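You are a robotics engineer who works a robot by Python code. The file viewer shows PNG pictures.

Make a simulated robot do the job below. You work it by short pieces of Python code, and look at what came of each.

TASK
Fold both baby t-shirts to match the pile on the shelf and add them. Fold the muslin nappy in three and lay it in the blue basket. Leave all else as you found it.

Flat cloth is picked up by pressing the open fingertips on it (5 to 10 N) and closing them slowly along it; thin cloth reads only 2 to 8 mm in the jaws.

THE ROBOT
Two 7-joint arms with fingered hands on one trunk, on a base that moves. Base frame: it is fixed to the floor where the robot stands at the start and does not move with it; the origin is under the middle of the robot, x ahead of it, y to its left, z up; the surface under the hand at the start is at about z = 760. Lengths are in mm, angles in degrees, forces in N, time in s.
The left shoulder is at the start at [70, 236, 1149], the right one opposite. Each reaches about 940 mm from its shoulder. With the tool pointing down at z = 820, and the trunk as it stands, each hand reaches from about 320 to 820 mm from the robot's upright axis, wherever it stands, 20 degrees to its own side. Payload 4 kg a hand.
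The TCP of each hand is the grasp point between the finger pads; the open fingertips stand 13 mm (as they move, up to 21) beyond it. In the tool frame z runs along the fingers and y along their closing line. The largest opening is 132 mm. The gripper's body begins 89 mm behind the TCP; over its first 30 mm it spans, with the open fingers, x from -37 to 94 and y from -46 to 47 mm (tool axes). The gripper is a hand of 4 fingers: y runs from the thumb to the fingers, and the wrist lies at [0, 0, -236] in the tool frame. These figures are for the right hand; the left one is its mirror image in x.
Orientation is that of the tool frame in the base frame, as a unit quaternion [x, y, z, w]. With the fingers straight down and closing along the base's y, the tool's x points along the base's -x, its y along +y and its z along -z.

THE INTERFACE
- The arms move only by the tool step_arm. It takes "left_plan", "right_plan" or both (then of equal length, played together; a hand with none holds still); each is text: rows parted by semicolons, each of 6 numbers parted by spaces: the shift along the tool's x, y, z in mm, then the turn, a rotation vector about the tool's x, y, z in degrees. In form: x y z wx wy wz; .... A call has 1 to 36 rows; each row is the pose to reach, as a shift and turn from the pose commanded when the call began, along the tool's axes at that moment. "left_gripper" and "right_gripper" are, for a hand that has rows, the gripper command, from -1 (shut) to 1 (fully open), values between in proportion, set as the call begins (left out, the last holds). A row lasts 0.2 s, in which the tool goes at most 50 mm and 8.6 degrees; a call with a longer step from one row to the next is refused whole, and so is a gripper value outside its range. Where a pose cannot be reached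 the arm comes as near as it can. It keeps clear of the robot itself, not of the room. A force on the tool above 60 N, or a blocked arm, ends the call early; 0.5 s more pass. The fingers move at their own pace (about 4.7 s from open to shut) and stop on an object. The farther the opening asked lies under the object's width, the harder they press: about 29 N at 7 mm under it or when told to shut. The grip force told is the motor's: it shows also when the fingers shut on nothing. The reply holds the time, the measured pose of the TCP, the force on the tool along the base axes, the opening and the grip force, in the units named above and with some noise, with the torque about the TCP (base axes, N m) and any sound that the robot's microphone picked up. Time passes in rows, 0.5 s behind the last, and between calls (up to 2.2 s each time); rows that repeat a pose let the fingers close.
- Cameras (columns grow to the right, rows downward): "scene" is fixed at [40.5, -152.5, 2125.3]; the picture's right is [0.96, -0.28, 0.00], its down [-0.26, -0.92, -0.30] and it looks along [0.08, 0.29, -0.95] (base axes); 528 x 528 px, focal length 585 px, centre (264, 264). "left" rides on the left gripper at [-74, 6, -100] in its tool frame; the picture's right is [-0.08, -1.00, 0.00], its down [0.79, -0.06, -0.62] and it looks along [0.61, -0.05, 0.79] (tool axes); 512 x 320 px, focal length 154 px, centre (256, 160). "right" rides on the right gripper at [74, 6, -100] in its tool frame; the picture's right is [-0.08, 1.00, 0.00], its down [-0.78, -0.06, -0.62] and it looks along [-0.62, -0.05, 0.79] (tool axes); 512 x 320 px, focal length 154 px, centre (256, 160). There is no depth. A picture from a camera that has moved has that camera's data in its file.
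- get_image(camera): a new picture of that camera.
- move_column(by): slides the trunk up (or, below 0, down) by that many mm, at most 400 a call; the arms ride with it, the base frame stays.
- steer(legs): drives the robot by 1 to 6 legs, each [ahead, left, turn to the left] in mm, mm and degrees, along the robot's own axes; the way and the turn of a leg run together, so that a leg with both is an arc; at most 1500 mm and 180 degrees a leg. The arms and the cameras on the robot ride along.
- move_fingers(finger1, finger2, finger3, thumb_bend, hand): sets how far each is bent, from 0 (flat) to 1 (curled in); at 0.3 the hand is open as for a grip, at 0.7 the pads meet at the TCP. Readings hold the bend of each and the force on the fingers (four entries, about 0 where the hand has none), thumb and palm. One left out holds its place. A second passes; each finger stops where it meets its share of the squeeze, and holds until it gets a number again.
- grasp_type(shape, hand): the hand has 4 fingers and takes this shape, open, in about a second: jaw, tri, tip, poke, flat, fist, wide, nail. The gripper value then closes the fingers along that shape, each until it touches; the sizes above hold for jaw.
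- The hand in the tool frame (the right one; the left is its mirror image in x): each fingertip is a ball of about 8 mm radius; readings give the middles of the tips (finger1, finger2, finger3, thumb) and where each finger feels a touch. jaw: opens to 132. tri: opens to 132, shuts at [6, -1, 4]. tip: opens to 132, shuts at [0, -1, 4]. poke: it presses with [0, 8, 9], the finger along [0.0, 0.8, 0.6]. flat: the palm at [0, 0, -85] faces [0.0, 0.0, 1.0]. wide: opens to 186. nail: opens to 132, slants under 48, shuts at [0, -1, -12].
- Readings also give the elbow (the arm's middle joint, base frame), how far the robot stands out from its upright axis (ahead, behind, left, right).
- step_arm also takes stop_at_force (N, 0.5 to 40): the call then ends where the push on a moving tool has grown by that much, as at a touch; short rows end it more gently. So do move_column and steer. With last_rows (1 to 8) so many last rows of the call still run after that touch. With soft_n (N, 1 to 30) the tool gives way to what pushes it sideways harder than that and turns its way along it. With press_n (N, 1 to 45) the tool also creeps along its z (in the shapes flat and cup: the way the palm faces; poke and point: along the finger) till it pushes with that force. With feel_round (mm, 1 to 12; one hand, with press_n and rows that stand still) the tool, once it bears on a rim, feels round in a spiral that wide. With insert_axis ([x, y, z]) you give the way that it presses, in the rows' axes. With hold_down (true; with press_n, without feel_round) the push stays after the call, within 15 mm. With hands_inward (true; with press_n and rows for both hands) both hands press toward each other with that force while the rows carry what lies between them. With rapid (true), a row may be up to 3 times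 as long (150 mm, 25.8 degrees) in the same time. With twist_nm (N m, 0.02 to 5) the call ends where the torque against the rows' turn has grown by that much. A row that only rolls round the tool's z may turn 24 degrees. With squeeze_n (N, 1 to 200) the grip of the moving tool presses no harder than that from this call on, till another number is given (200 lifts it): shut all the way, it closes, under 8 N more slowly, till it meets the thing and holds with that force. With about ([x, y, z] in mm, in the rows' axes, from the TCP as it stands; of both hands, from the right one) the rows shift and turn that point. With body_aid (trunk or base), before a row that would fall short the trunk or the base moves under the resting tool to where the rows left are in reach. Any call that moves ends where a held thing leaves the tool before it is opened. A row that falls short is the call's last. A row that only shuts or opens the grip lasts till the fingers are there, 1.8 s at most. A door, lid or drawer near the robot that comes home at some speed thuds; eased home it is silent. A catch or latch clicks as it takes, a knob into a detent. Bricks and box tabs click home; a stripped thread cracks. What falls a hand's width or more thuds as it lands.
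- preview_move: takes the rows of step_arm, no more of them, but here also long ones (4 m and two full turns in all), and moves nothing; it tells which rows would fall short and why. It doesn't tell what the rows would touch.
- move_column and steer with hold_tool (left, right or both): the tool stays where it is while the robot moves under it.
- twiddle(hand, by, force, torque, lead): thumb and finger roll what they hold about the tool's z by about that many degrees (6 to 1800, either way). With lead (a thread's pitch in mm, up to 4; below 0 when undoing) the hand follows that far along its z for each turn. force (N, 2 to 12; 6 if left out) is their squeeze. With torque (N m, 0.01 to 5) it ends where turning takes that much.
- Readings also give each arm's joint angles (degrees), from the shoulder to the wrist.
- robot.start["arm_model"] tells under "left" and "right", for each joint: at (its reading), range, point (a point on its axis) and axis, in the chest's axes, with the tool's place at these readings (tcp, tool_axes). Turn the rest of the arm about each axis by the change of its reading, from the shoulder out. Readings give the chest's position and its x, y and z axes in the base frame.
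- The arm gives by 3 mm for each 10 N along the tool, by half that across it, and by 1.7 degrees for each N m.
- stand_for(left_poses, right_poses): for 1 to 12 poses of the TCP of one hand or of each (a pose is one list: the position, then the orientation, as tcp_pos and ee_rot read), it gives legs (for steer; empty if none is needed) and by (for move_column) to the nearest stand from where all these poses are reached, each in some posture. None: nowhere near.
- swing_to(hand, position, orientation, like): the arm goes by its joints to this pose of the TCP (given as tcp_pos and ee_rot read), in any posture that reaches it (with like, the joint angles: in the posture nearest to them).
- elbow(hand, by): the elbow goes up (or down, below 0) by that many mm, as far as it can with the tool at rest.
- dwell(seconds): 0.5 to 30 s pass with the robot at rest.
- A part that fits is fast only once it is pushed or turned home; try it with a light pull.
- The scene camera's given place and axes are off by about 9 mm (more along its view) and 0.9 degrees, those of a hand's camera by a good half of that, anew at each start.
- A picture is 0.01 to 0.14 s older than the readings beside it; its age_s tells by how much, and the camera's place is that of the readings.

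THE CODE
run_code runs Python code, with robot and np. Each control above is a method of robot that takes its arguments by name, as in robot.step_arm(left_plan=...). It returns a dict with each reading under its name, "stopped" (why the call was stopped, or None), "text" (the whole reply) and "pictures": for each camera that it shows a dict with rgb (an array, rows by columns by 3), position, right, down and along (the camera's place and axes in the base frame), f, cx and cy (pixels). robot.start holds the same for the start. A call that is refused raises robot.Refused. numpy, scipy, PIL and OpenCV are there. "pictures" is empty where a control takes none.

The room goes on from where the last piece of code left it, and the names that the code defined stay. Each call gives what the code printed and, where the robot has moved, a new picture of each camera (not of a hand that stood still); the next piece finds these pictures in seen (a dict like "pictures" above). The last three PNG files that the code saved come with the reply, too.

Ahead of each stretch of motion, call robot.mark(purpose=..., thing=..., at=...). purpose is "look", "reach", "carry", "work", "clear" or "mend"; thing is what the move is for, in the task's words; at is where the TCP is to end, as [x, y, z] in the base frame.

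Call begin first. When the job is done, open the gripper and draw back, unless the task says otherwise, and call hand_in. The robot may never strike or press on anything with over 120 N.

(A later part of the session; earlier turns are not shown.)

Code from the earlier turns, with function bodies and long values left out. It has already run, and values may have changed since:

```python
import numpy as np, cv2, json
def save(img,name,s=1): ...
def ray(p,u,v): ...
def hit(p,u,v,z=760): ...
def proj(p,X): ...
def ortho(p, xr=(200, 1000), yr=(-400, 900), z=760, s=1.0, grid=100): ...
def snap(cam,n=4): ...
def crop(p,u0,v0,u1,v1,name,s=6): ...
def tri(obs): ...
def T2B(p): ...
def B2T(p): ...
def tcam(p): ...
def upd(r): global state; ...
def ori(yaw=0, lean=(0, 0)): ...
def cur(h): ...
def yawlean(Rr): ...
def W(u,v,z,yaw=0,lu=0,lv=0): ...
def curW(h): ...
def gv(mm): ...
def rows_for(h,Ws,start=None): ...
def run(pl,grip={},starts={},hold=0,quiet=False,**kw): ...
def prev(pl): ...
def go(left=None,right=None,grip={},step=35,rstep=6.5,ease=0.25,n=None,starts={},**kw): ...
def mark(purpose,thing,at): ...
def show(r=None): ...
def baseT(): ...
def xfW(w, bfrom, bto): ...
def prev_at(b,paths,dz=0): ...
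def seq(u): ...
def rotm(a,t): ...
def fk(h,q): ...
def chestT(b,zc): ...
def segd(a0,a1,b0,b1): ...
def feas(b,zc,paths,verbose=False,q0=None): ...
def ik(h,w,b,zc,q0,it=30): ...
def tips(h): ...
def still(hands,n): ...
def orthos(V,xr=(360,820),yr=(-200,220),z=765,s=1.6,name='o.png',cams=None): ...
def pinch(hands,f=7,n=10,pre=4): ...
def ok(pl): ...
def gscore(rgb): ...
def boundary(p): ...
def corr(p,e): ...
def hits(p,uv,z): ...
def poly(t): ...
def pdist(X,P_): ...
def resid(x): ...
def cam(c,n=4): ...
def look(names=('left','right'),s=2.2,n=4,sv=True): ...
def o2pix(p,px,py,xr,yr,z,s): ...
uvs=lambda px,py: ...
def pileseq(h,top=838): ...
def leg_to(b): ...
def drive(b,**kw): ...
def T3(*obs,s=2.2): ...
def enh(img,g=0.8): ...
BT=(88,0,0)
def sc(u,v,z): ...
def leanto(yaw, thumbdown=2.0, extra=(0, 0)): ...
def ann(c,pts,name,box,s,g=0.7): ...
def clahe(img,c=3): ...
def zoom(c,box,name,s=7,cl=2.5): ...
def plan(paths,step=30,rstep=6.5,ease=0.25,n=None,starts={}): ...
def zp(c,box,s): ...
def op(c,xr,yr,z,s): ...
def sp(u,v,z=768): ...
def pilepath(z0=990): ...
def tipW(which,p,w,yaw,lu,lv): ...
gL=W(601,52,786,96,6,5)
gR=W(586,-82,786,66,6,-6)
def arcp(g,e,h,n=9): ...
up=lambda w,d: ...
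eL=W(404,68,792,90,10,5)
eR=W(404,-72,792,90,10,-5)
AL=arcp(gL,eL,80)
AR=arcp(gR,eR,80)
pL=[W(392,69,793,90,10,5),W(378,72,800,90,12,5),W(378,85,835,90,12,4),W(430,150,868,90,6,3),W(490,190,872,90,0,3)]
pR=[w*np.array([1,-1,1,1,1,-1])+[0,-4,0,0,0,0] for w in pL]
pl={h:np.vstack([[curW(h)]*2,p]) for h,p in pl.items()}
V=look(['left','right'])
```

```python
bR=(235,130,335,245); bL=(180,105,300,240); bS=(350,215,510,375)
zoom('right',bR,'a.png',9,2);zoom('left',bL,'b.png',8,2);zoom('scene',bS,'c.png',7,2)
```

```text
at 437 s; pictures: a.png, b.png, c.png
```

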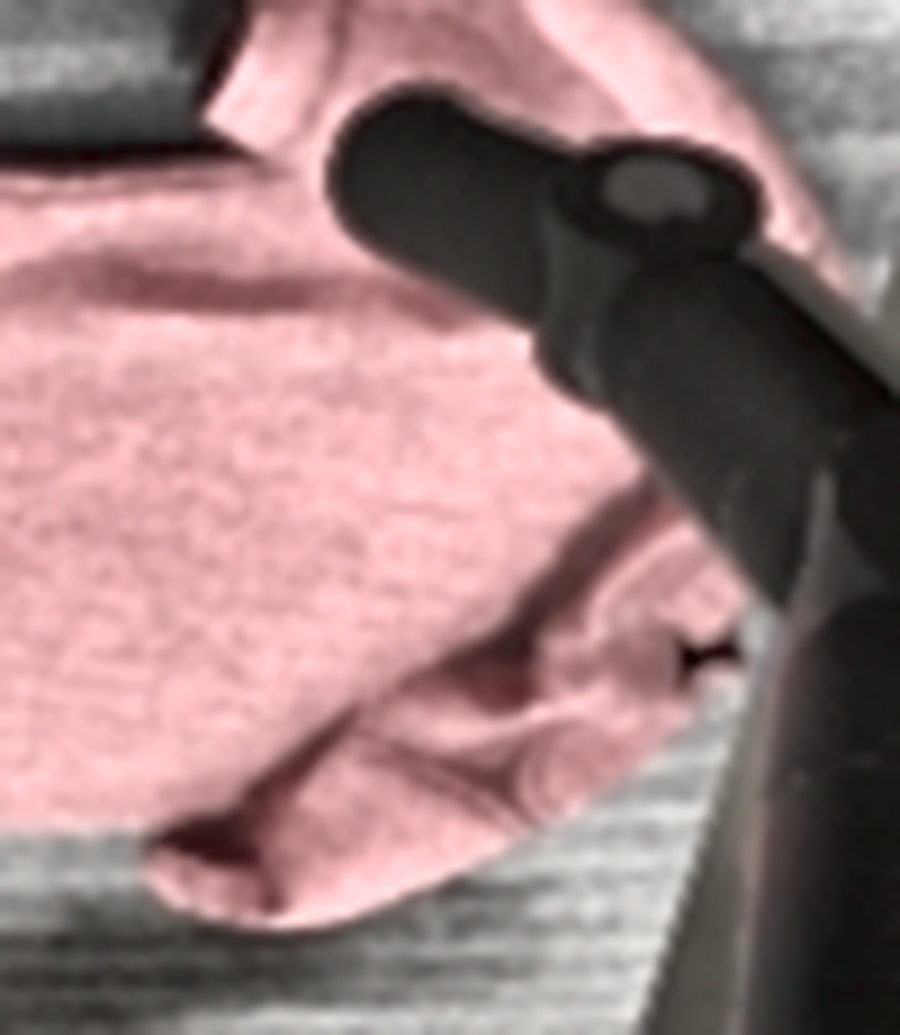

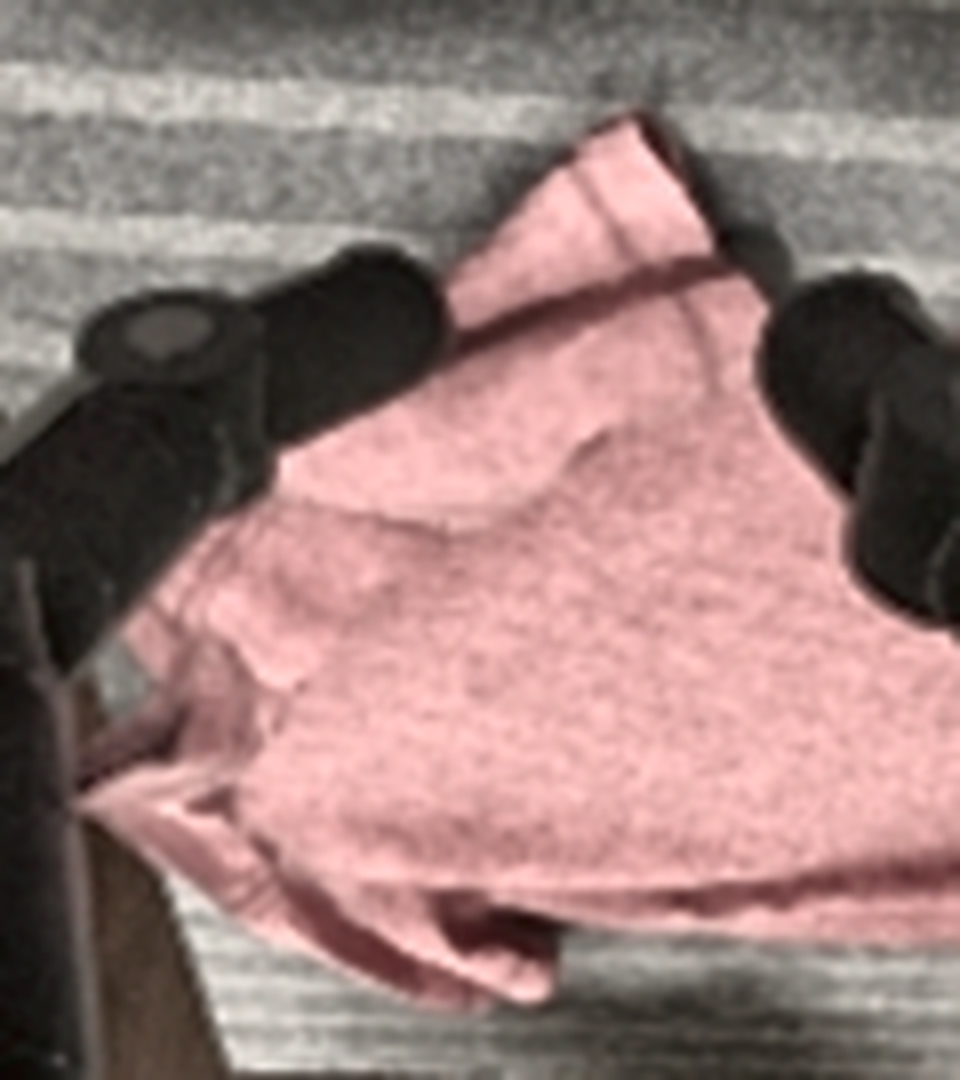

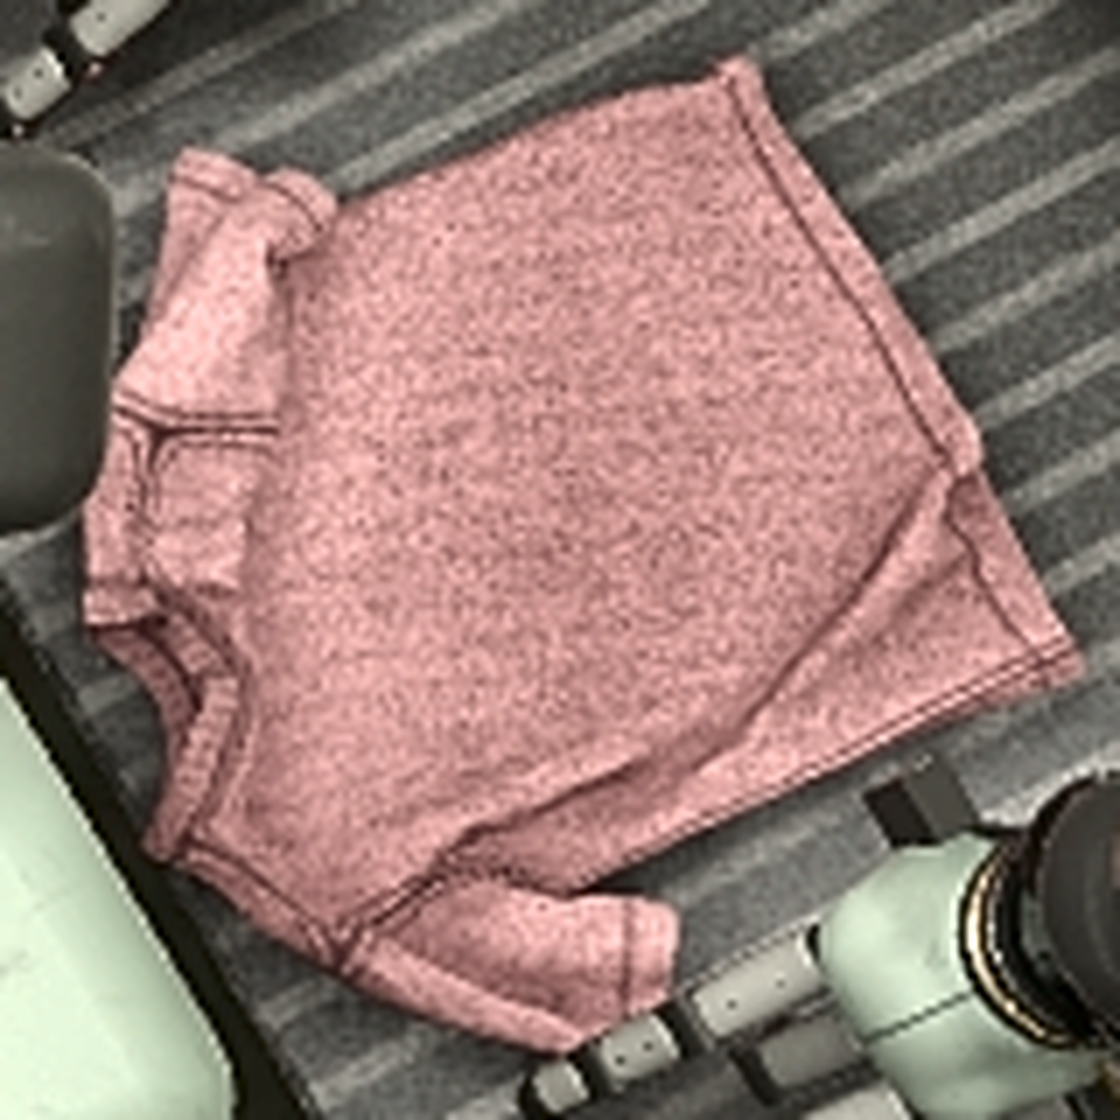

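```python
R_=zp('right',bR,9);L_=zp('left',bL,8);S_=zp('scene',bS,7)
print('L junction',tri([R_(518,790),L_(272,500),S_(160,432)]))
print('L armhole at pleat',tri([R_(358,722),L_(470,530),S_(278,425)]))
print('L pleat corner',tri([L_(300,688),S_(238,585)]))
print('L cuff outer',tri([L_(635,115),S_(188,150)]))
print('L cuff inner',tri([R_(148,860),S_(335,210)]))
print('R cuff lower',tri([R_(207,118),L_(548,995),S_(678,912)]))
print('R collar tip',tri([L_(78,803),S_(152,855)]))
print('R junction',tri([L_(275,870),S_(335,950)]))
print('hem R',tri([(V['right'],320/2.2,320/2.2),S_(1085,672)]))
print('R cuff top',hit(V['right'],602/2.2,238/2.2,770))
orthos(V,(350,700),(-200,0),768,2.8,'o2.png',['right'])
orthos(V,(350,700),(0,200),775,2.8,'o3.png',['left'])
```

```text
L junction (array([424.6,  79.2, 784. ]), [2.4, 1.9, 1.1])
L armhole at pleat (array([465.2,  63.3, 773.1]), [2.2, 1.3, 1.0])
L pleat corner (array([423.5,  18.7, 784. ]), [3.0, 3.0])
L cuff outer (array([494.6, 165.7, 768.2]), [1.0, 1.0])
L cuff inner (array([523. , 119.7, 781.1]), [0.3, 0.3])
R cuff lower (array([ 490. , -142.9,  785.7]), [1.7, 2.0, 0.8])
R collar tip (array([352.7, -47.2, 777.4]), [4.7, 4.7])
R junction (array([ 396.2, -102.6,  764. ]), [7.2, 7.2])
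hem R (array([ 663. , -139.8,  769.9]), [0.0, 0.0])
R cuff top [ 465.2 -184.3  770. ]
at 437 s; pictures: o2.png, o3.png
```

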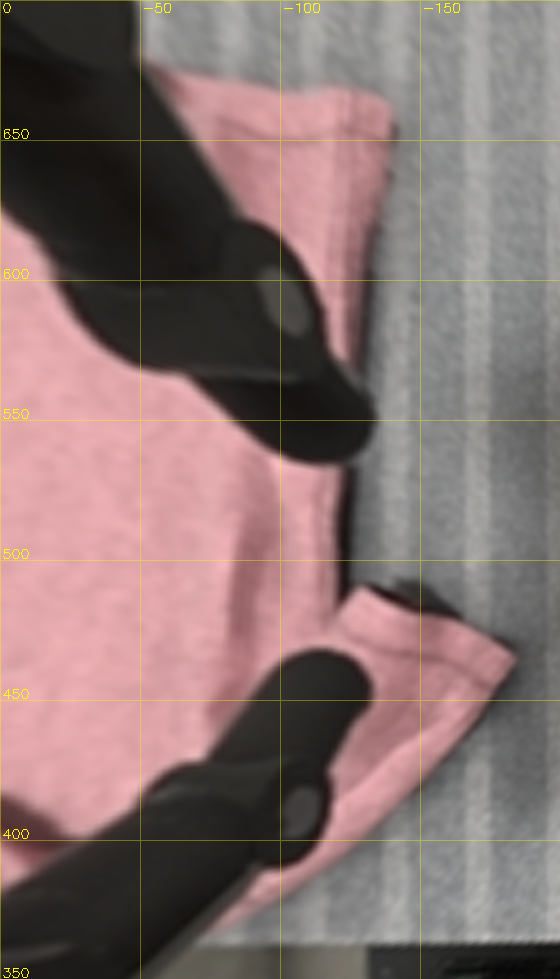

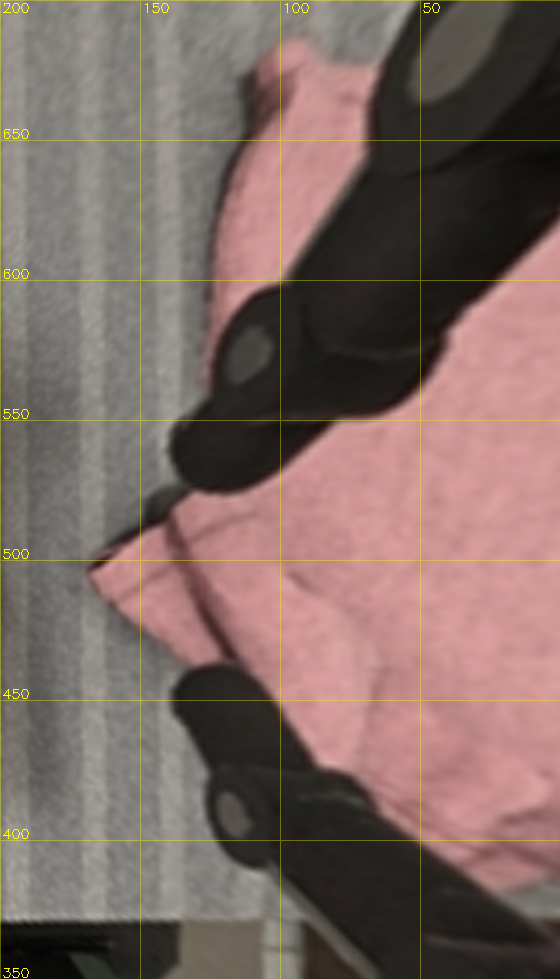

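```python
gL=W(420,72,786,62,6,4); gR=W(638,-121,779,80,0,-3)
mark('reach','pink baby t-shirt',gL[:3])
pl=plan({'left':[up(gL,45)+[12,20,0,5,0,0],up(gL,14),gL],'right':[up(gR,45)+[-22,-12,0,0,0,0],up(gR,14),gR]},step=26)
if ok(pl): r=run(pl,grip={'left':36,'right':30})
V=look(['left','right'])
```

```text
t 439.4 stopped None base [85.7, 21.1, 12.3]
  left [420.2  71.6 785.5  62.2   6.2   4. ] F [-0.5 -0.6  0.1] w 36.2 gf 0.0 elb [ 481.  345. 1224.] j [ 105.   22. -118.  130.  -59.    2.  -15.]
  right [ 639.  -120.5  779.2   80.     0.1   -3.1] F [ 0.  -0.3  0.1] w 31.2 gf 0.0 elb [ 483. -351. 1207.] j [ 103.   24. -120.   94.  -62.   11.  -10.]
["left joints allow a turn about the tool's z of: [160.0, -190.0]", "right joints allow a turn about the tool's z of: [190.0, -170.0]"]
at 439 s; pictures: scene, right, left, left.png, right.png
```

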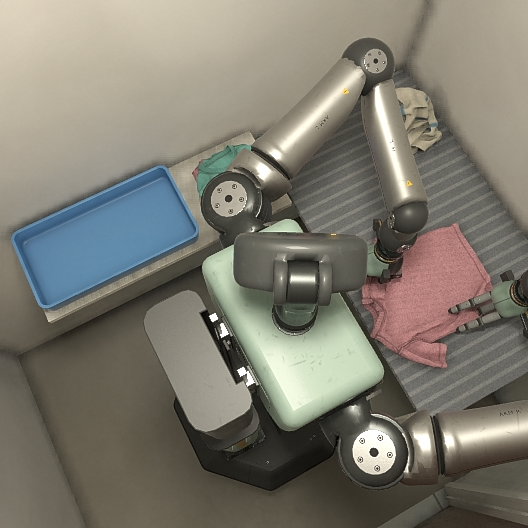

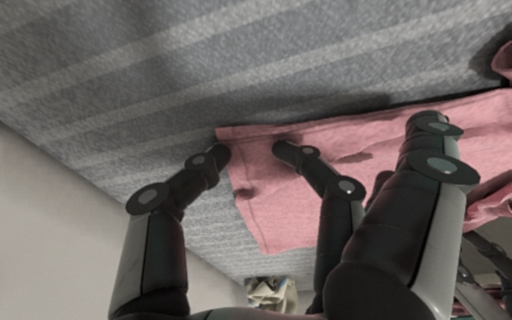

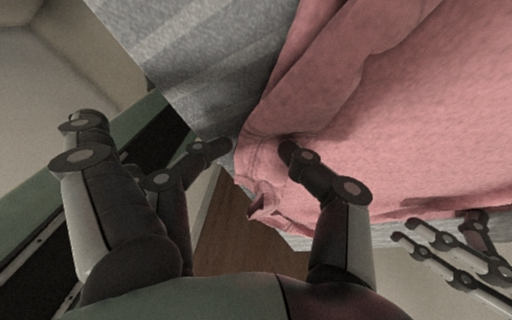

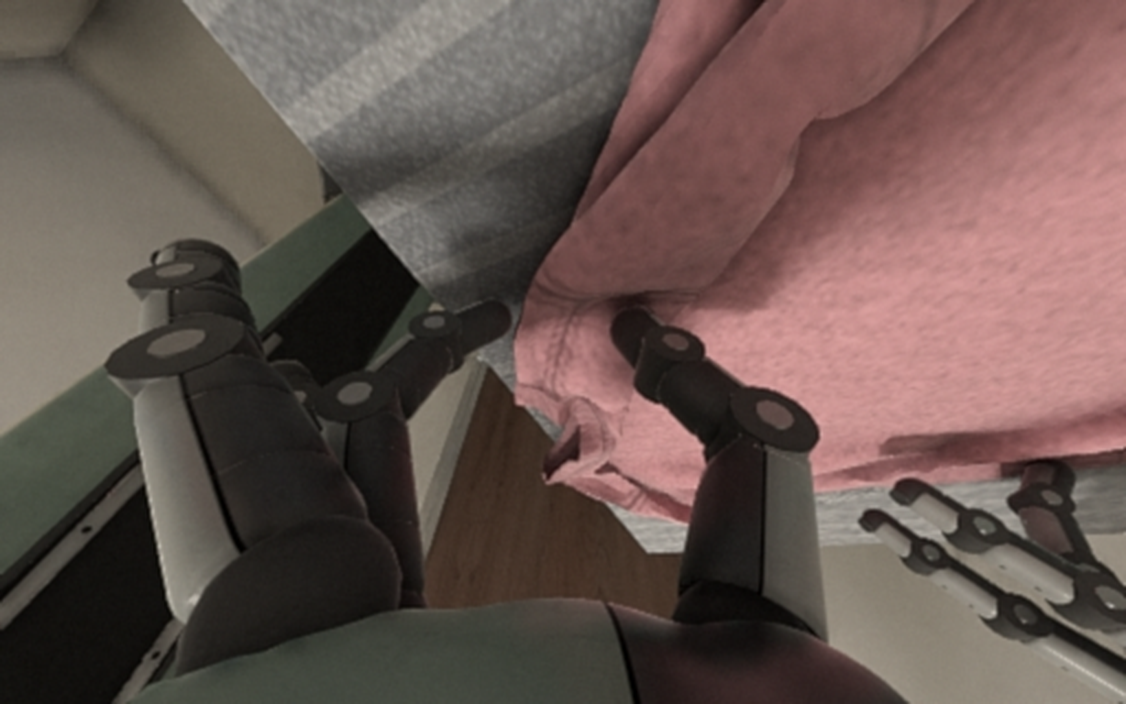

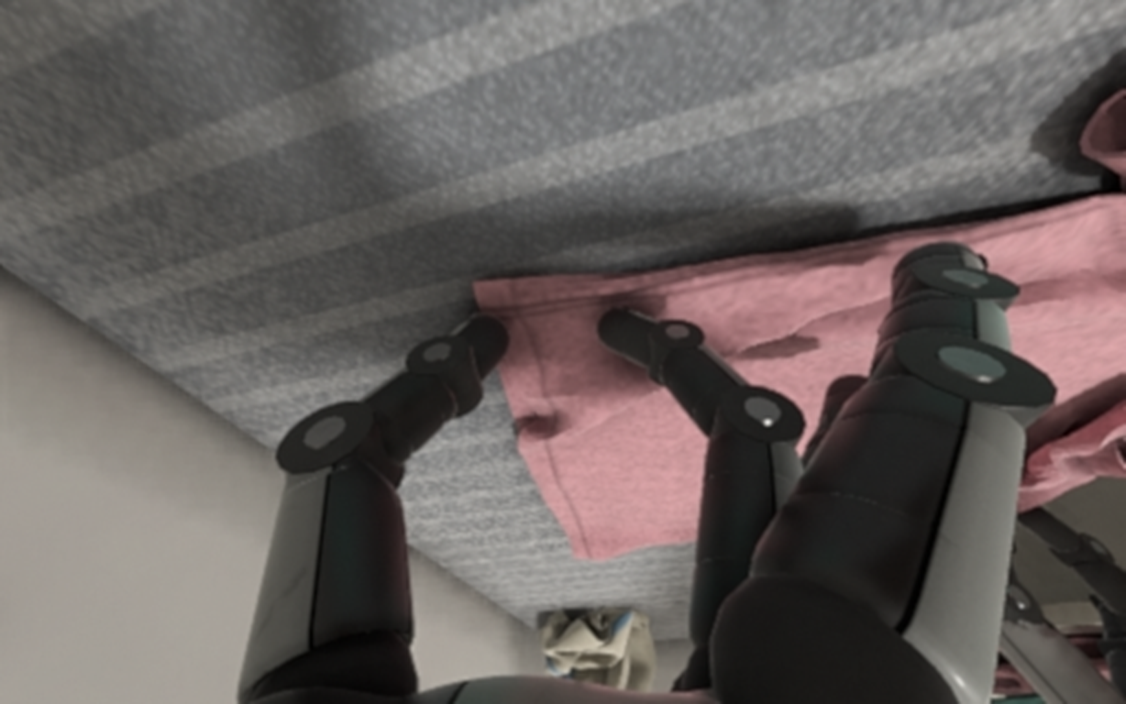

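```python
mark('work','pink baby t-shirt',gL[:3])
pl=plan({'left':[curW('left')+[0,0,-1,0,0,0]],'right':[W(635,-120,777,80,0,-3)]},n=5)
r=run(pl,grip={'left':0}) if False else upd(robot.step_arm(left_plan=rows_for('left',pl['left']),right_plan=rows_for('right',pl['right']),left_gripper=-1))
r=pinch(['right'],f=7,n=8,pre=3)
cl,cr=curW('left'),curW('right')
mark('work','pink baby t-shirt',(394,93,789))
pl=plan({'left':[W(410,80,797,66,6,4),W(394,93,790,72,6,4)],'right':[cr+[10,-2,12,2,0,0],cr+[20,-4,14,5,0,0]]},step=9)
r=run(pl)
V=look(['left','right'])
orthos(V,(340,760),(-220,220),770,2.0,'o1.png',['scene'])
```

```text
touch [('right', array([ 633.8, -119.9,  774.3]), 8.2)]
t 448.2 stopped None base [85.7, 21.1, 12.3]
  left [419.9  71.8 785.2  62.2   6.2   4. ] F [-0.4 -0.4  0.3] w 0.0 gf 29.1 elb [ 481.  345. 1223.] j [ 105.   22. -118.  130.  -59.    2.  -15.]
  right [ 634.1 -119.4  772.3   80.    -0.2   -2.9] F [ 0.2 -0.4  7.5] w 9.4 gf 29.0 elb [ 484. -351. 1203.] j [ 102.   24. -120.   95.  -61.   10.  -10.]
["right joints allow a turn about the tool's z of: [190.0, -170.0]"]
t 449.9 stopped None base [85.7, 21.0, 12.3]
  left [394.   93.1 789.8  72.    5.9   4.2] F [-0.5 -0.7  0. ] w 0.0 gf 3.2 elb [ 473.  366. 1223.] j [ 106.   26. -118.  137.  -60.   -1.   -2.]
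  right [ 654.1 -123.9  784.3   84.9   -0.    -2.7] F [0.  0.  0.2] w 9.3 gf 29.1 elb [ 484. -344. 1211.] j [ 103.   23. -121.   91.  -62.   13.  -17.]
["left joints allow a turn about the tool's z of: [170.0, -170.0]", "right joints allow a turn about the tool's z of: [200.0, -160.0]"]
at 450 s; pictures: scene, right, left, left.png, right.png, o1.png
```

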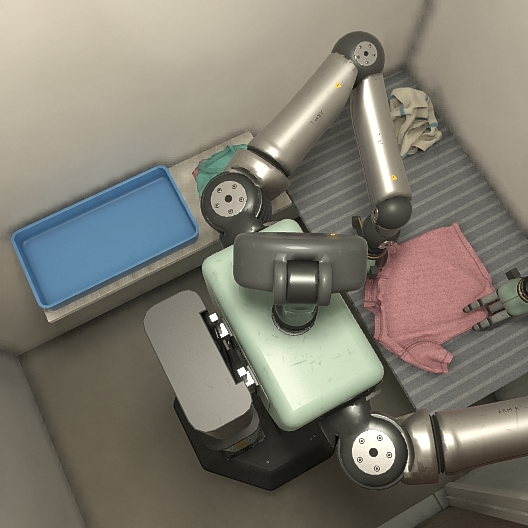

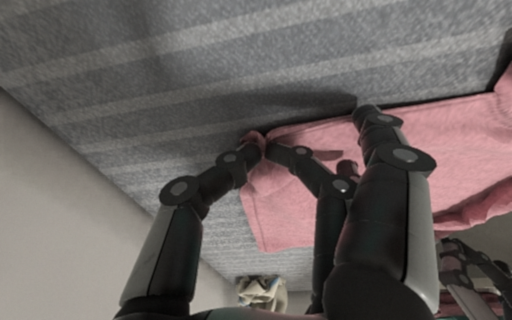

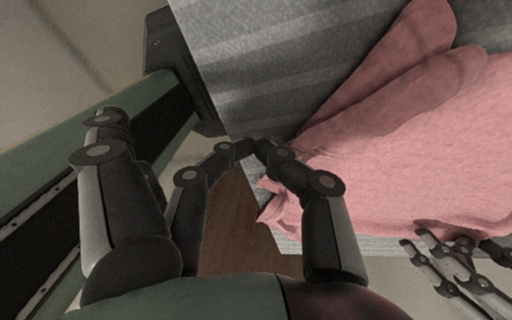

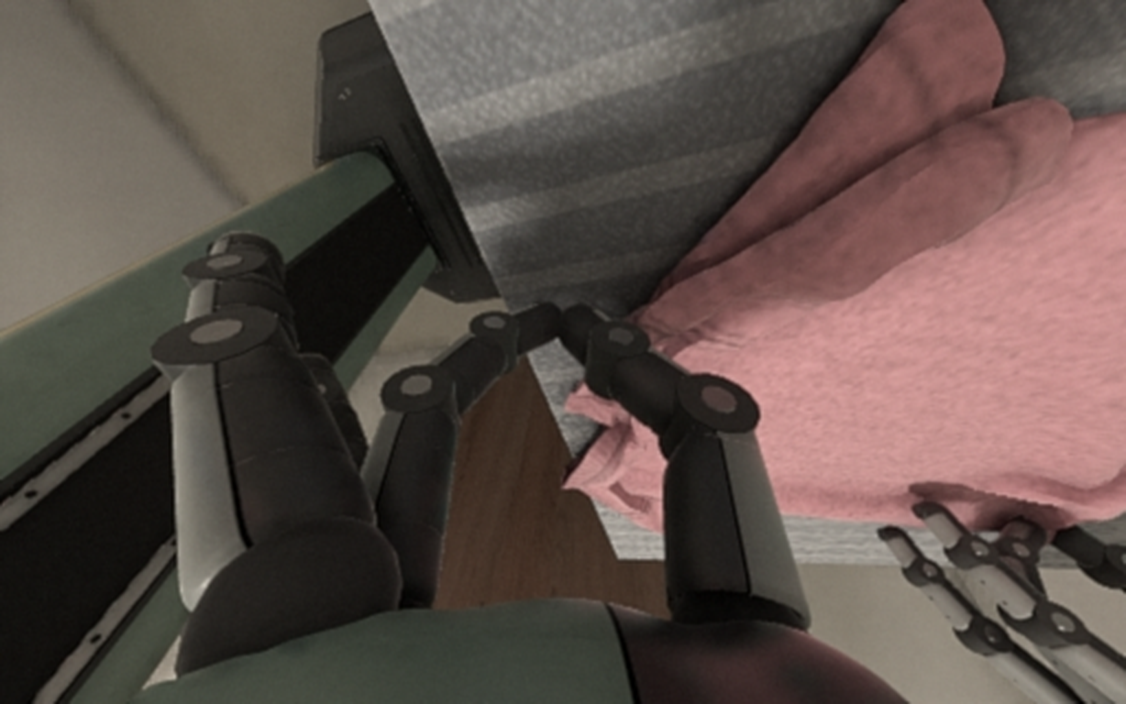

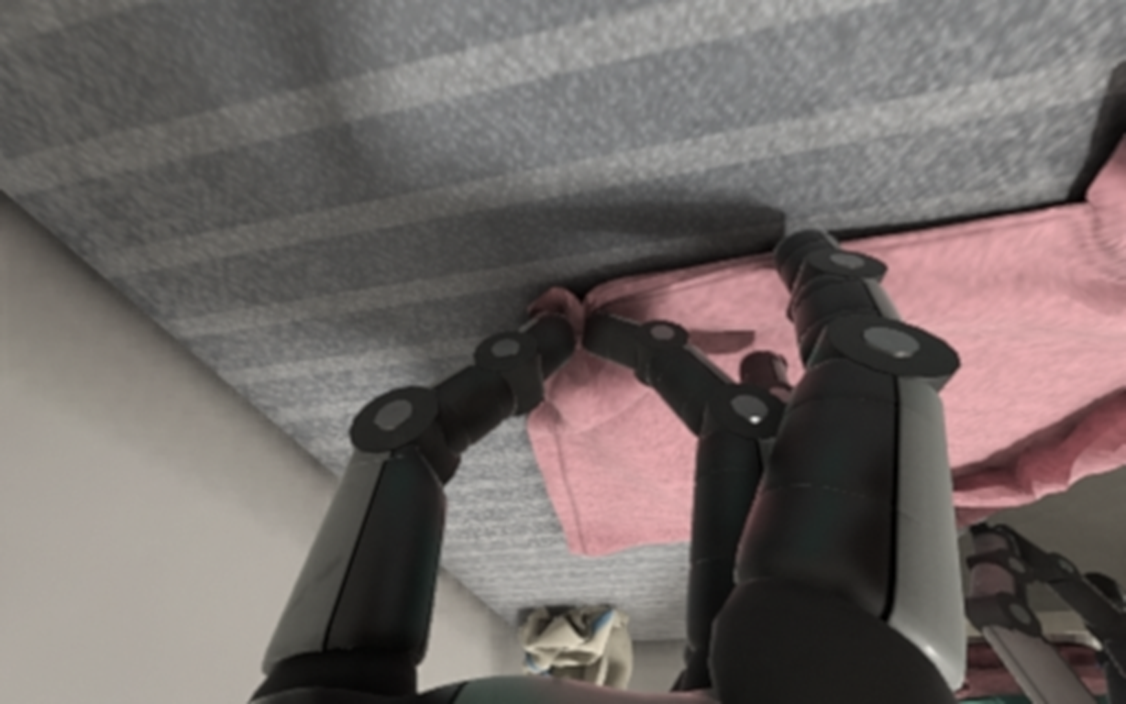

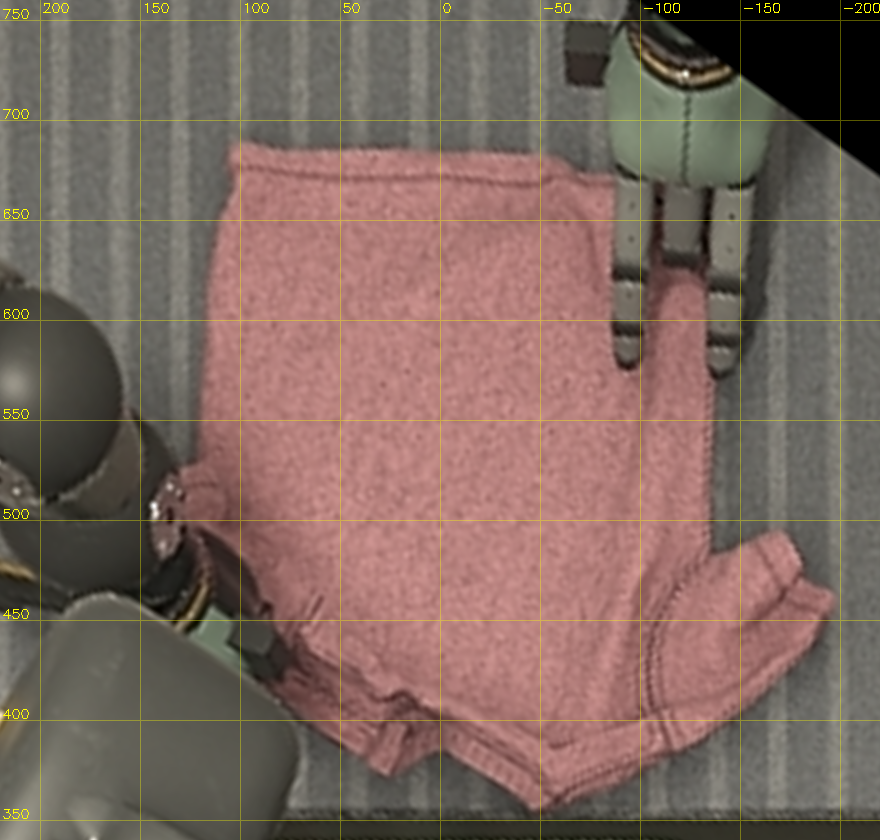

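```python
gL=W(459,-167,779,116,4,7)
path=[W(400,85,825,80,6,4),W(430,-40,850,100,5,6),up(gL,40)+[-3,12,0,0,0,0],up(gL,14),gL]
cr=curW('right')
print(feas(BT,1148.5,{'left':path,'right':[cr]*5}))
mark('reach','pink baby t-shirt',gL[:3])
pl=plan({'left':path},step=30)
if ok(pl): r=run(pl,grip={'left':30})
V=look(['left','right'])
```

```text
(np.float64(0.0), 7, 149)
t 453.4 stopped None base [85.7, 21.1, 12.3]
  left [ 459.8 -167.5  778.3  116.     3.9    6.7] F [-0.2  0.6  2.9] w 31.7 gf 0.1 elb [ 489.  136. 1191.] j [  99.  -12. -110.   93.  -61.   10.   42.]
  right [ 654.  -124.4  784.3   84.9   -0.    -2.9] F [ 0.1 -0.1  0.4] w 9.3 gf 29.2 elb [ 484. -344. 1210.] j [ 103.   23. -121.   91.  -62.   13.  -17.]
["left joints allow a turn about the tool's z of: [120.0, -140.0]"]
at 453 s; pictures: scene, left, left.png, right.png
```

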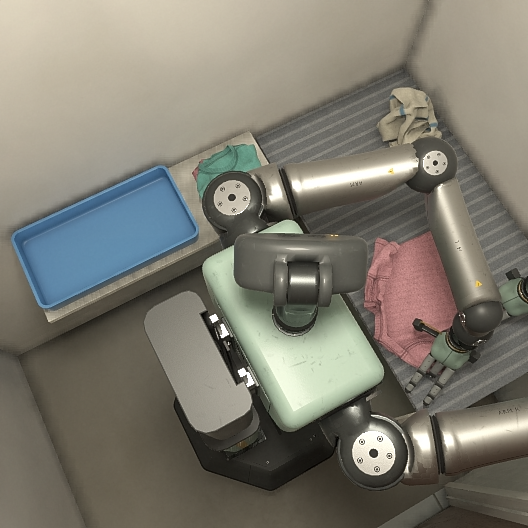

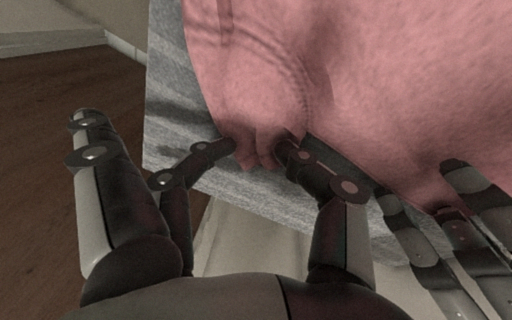

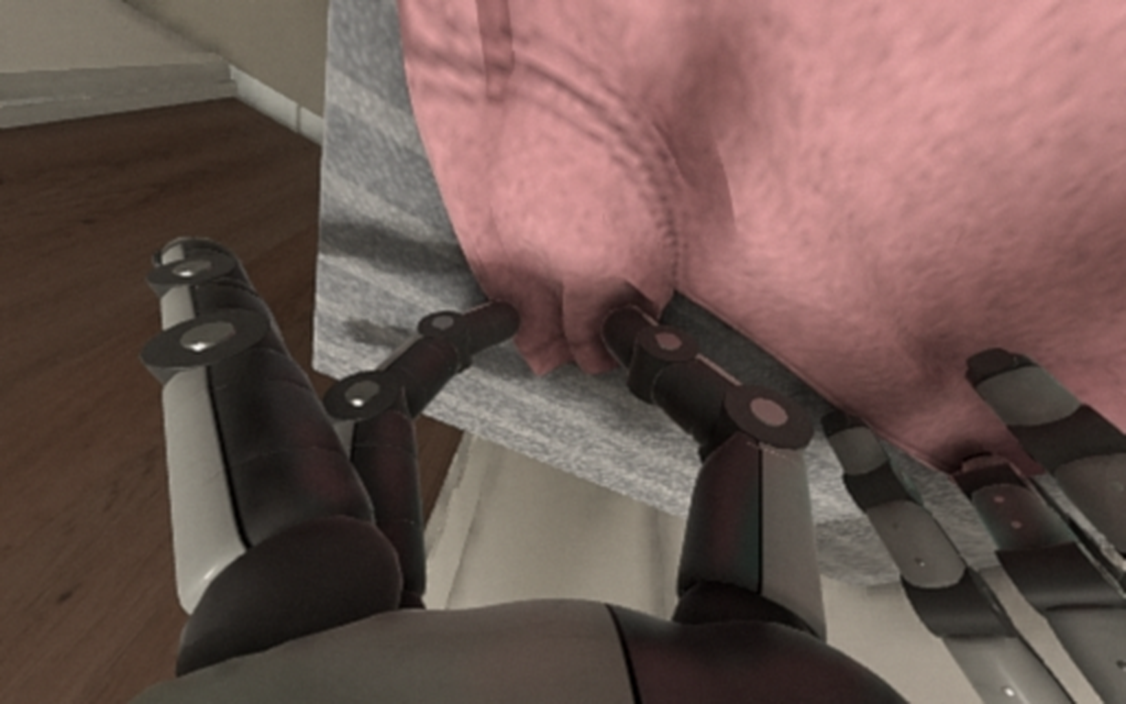

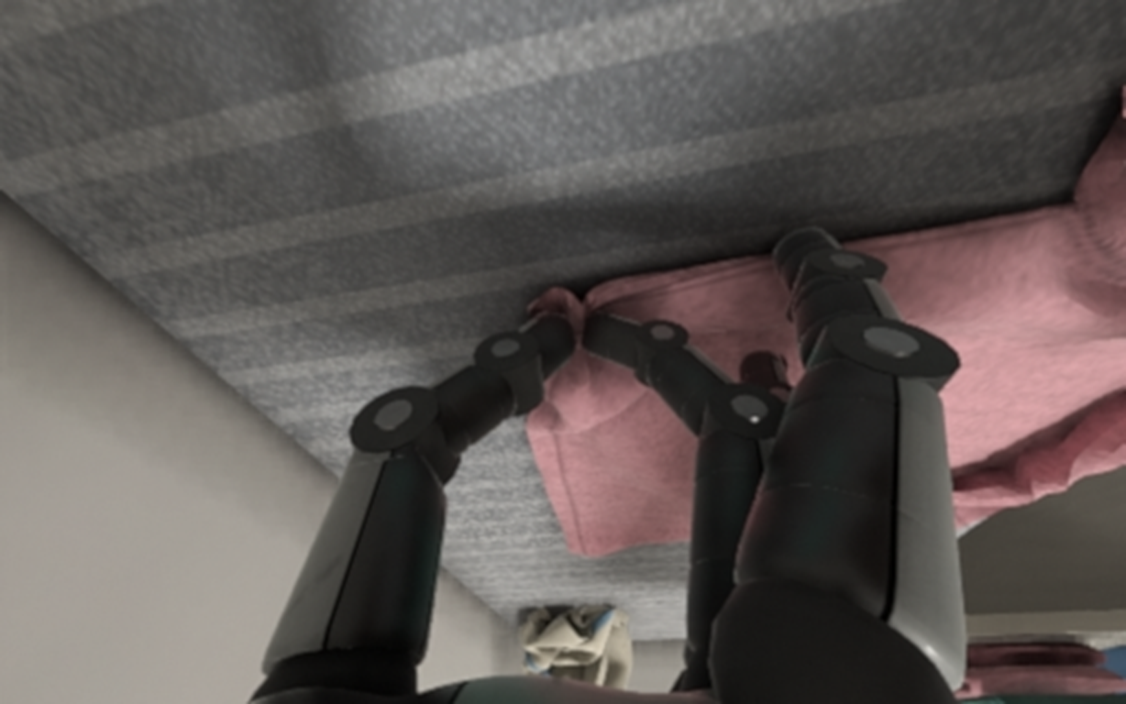

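```python
mark('work','pink baby t-shirt',(463,-24,812))
r=pinch(['left'],f=7,n=8,pre=2)
pL=[W(459,-156,806,114,6,8),W(459,-126,832,110,8,9),W(460,-90,841,105,10,10),W(461,-55,832,100,10,12),W(463,-24,813,96,10,14)]
pR=[W(654,-121,791,86,3,0),W(654,-114,798,87,6,3),W(654,-105,802,88,9,7),W(654,-94,804,89,11,11),W(654,-83,803,90,12,15)]
print(feas(BT,1148.5,{'left':pL,'right':pR}))
pl=plan({'left':pL,'right':pR},step=16)
if ok(pl): r=run(pl)
V=look(['left','right'])
orthos(V,(340,760),(-220,220),770,2.0,'o1.png',['scene'])
```

```text
touch [('left', array([ 460. , -167.5,  778.3]), 5.5)]
t 458.0 stopped None base [85.7, 21.1, 12.3]
  left [ 461.  -168.3  776.3  116.     3.7    6.6] F [1.9 2.1 7.7] w 8.3 gf 28.9 elb [ 489.  135. 1189.] j [  99.  -12. -110.   93.  -61.    9.   42.]
  right [ 654.  -124.6  784.3   84.9   -0.    -2.9] F [-0.2 -0.2  0.4] w 9.3 gf 28.8 elb [ 484. -344. 1210.] j [ 103.   23. -121.   91.  -62.   13.  -17.]
["left joints allow a turn about the tool's z of: [130.0, -140.0]"]
(np.float64(0.0), 9, 148)
t 462.5 stopped None base [85.7, 21.1, 12.3]
  left [461.6 -23.6 810.1  96.1  10.3  14. ] F [-0.3 -0.6  0.3] w 8.3 gf 28.2 elb [ 491.  318. 1209.] j [ 102.   18. -111.  116.  -54.   11.   14.]
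  right [654.1 -82.  803.2  90.1  12.   15.2] F [-0.1  0.   0.1] w 9.1 gf 29.2 elb [ 495. -166. 1212.] j [ 104.   -7. -134.   62.  -76.   38.  -29.]
["left joints allow a turn about the tool's z of: [200.0, -160.0]", "right joints allow a turn about the tool's z of: [200.0, -150.0]"]
at 463 s; pictures: scene, right, left, left.png, right.png, o1.png
```

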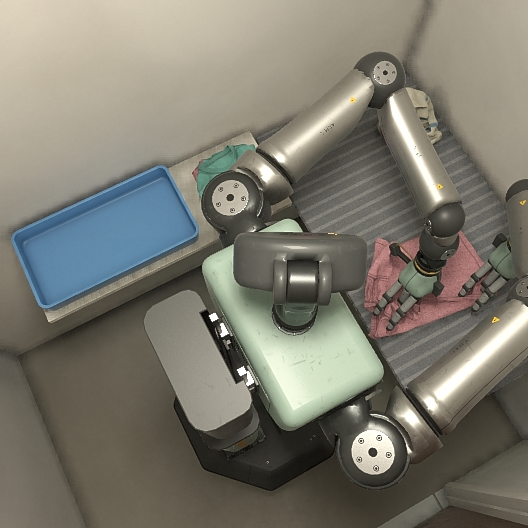

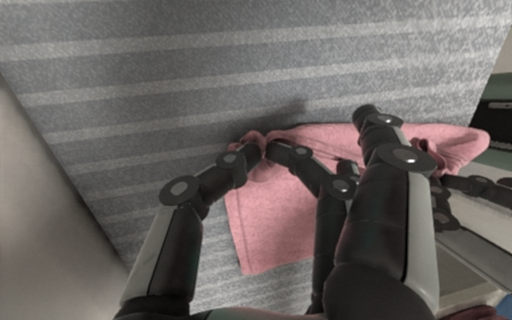

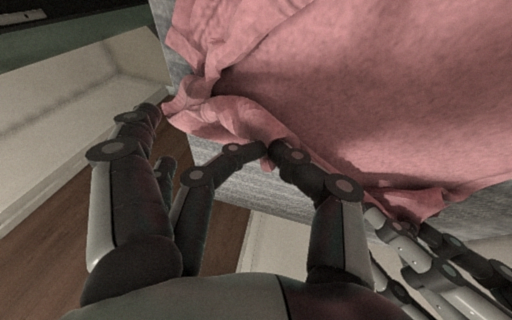

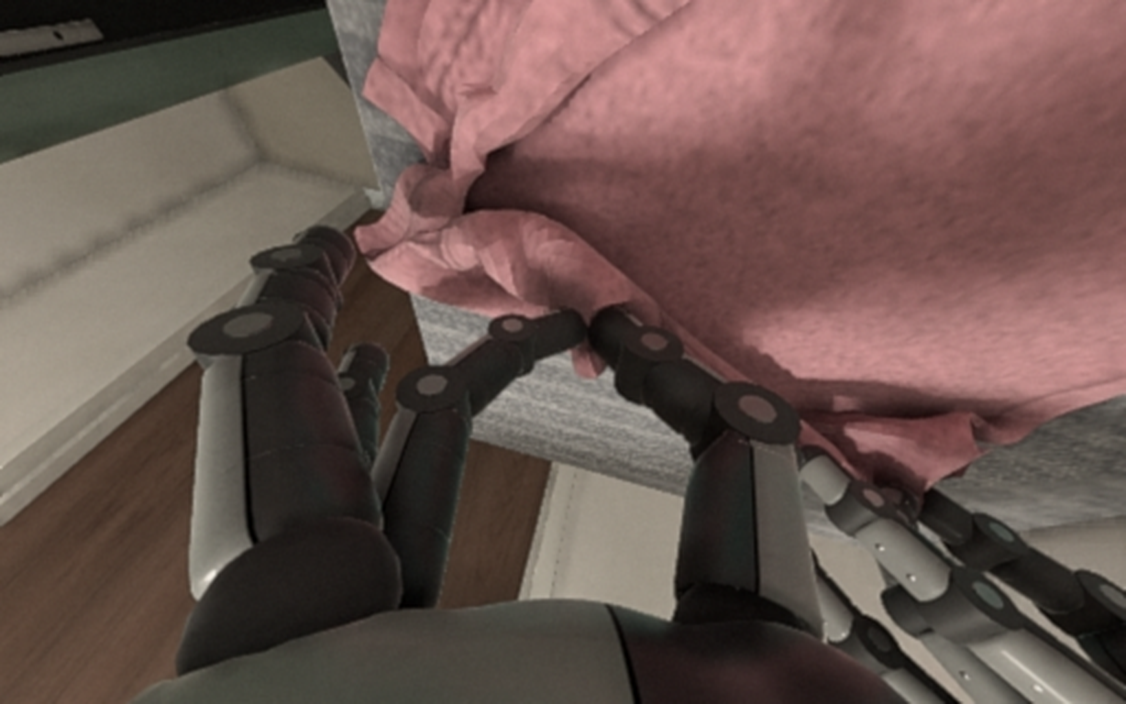

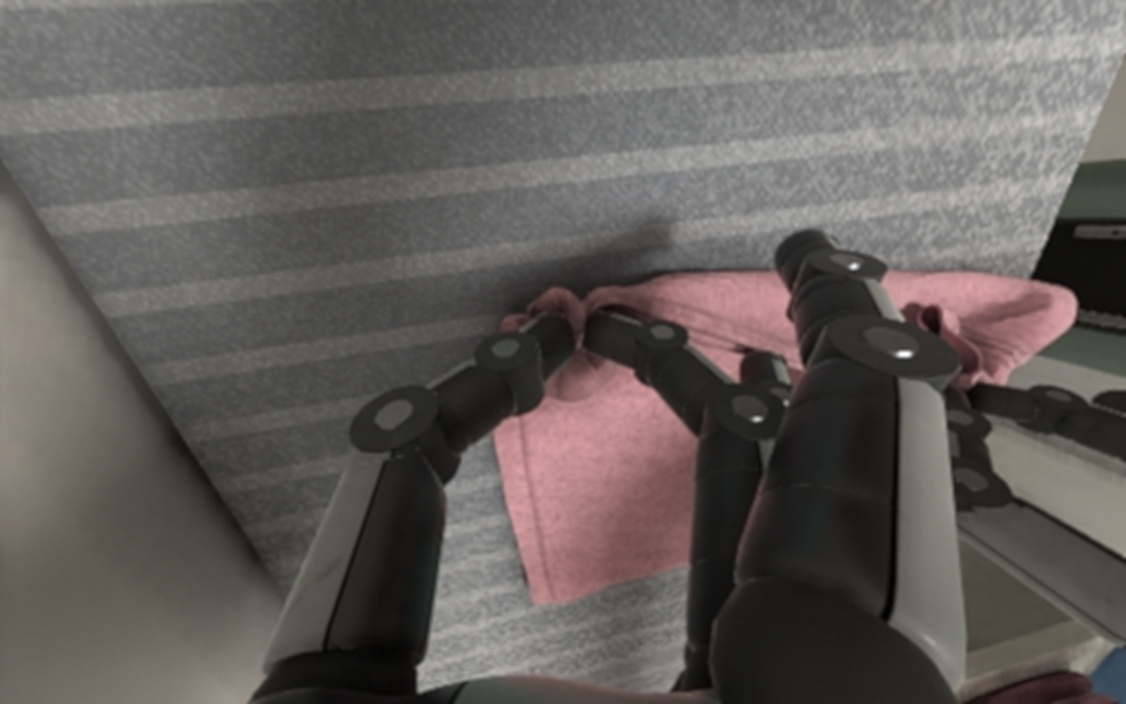

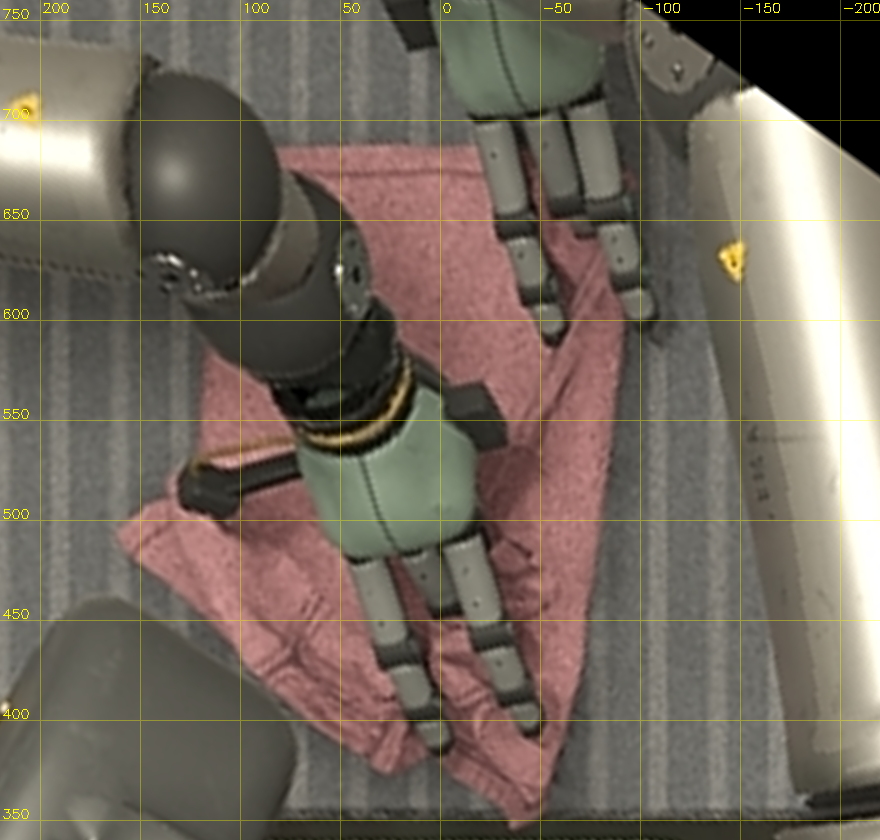

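```python
mark('work','pink baby t-shirt',(445,-46,801))
pl=plan({'left':[W(452,-38,808,96,10,12),W(445,-48,801,96,10,10)],'right':[W(654,-78,802,90,12,15),W(654,-74,800,90,12,15)]},step=8)
r=run(pl)
V=look(['left','right'])
orthos(V,(340,760),(-220,220),770,2.0,'o1.png',['scene'])
```

```text
t 464.1 stopped None base [85.7, 21.0, 12.3]
  left [445.2 -48.2 800.9  95.9   9.8  10.4] F [ 0.1 -0.7 -0.1] w 8.3 gf 28.7 elb [ 499.  274. 1207.] j [ 102.   11. -110.  114.  -57.   10.   19.]
  right [654.2 -73.5 799.6  90.2  11.8  14.9] F [-0.1 -0.3  0.1] w 9.1 gf 28.8 elb [ 495. -161. 1208.] j [ 104.   -8. -134.   61.  -76.   38.  -29.]
["left joints allow a turn about the tool's z of: [210.0, -160.0]", "right joints allow a turn about the tool's z of: [200.0, -150.0]"]
at 464 s; pictures: scene, right, left, left.png, right.png, o1.png
```

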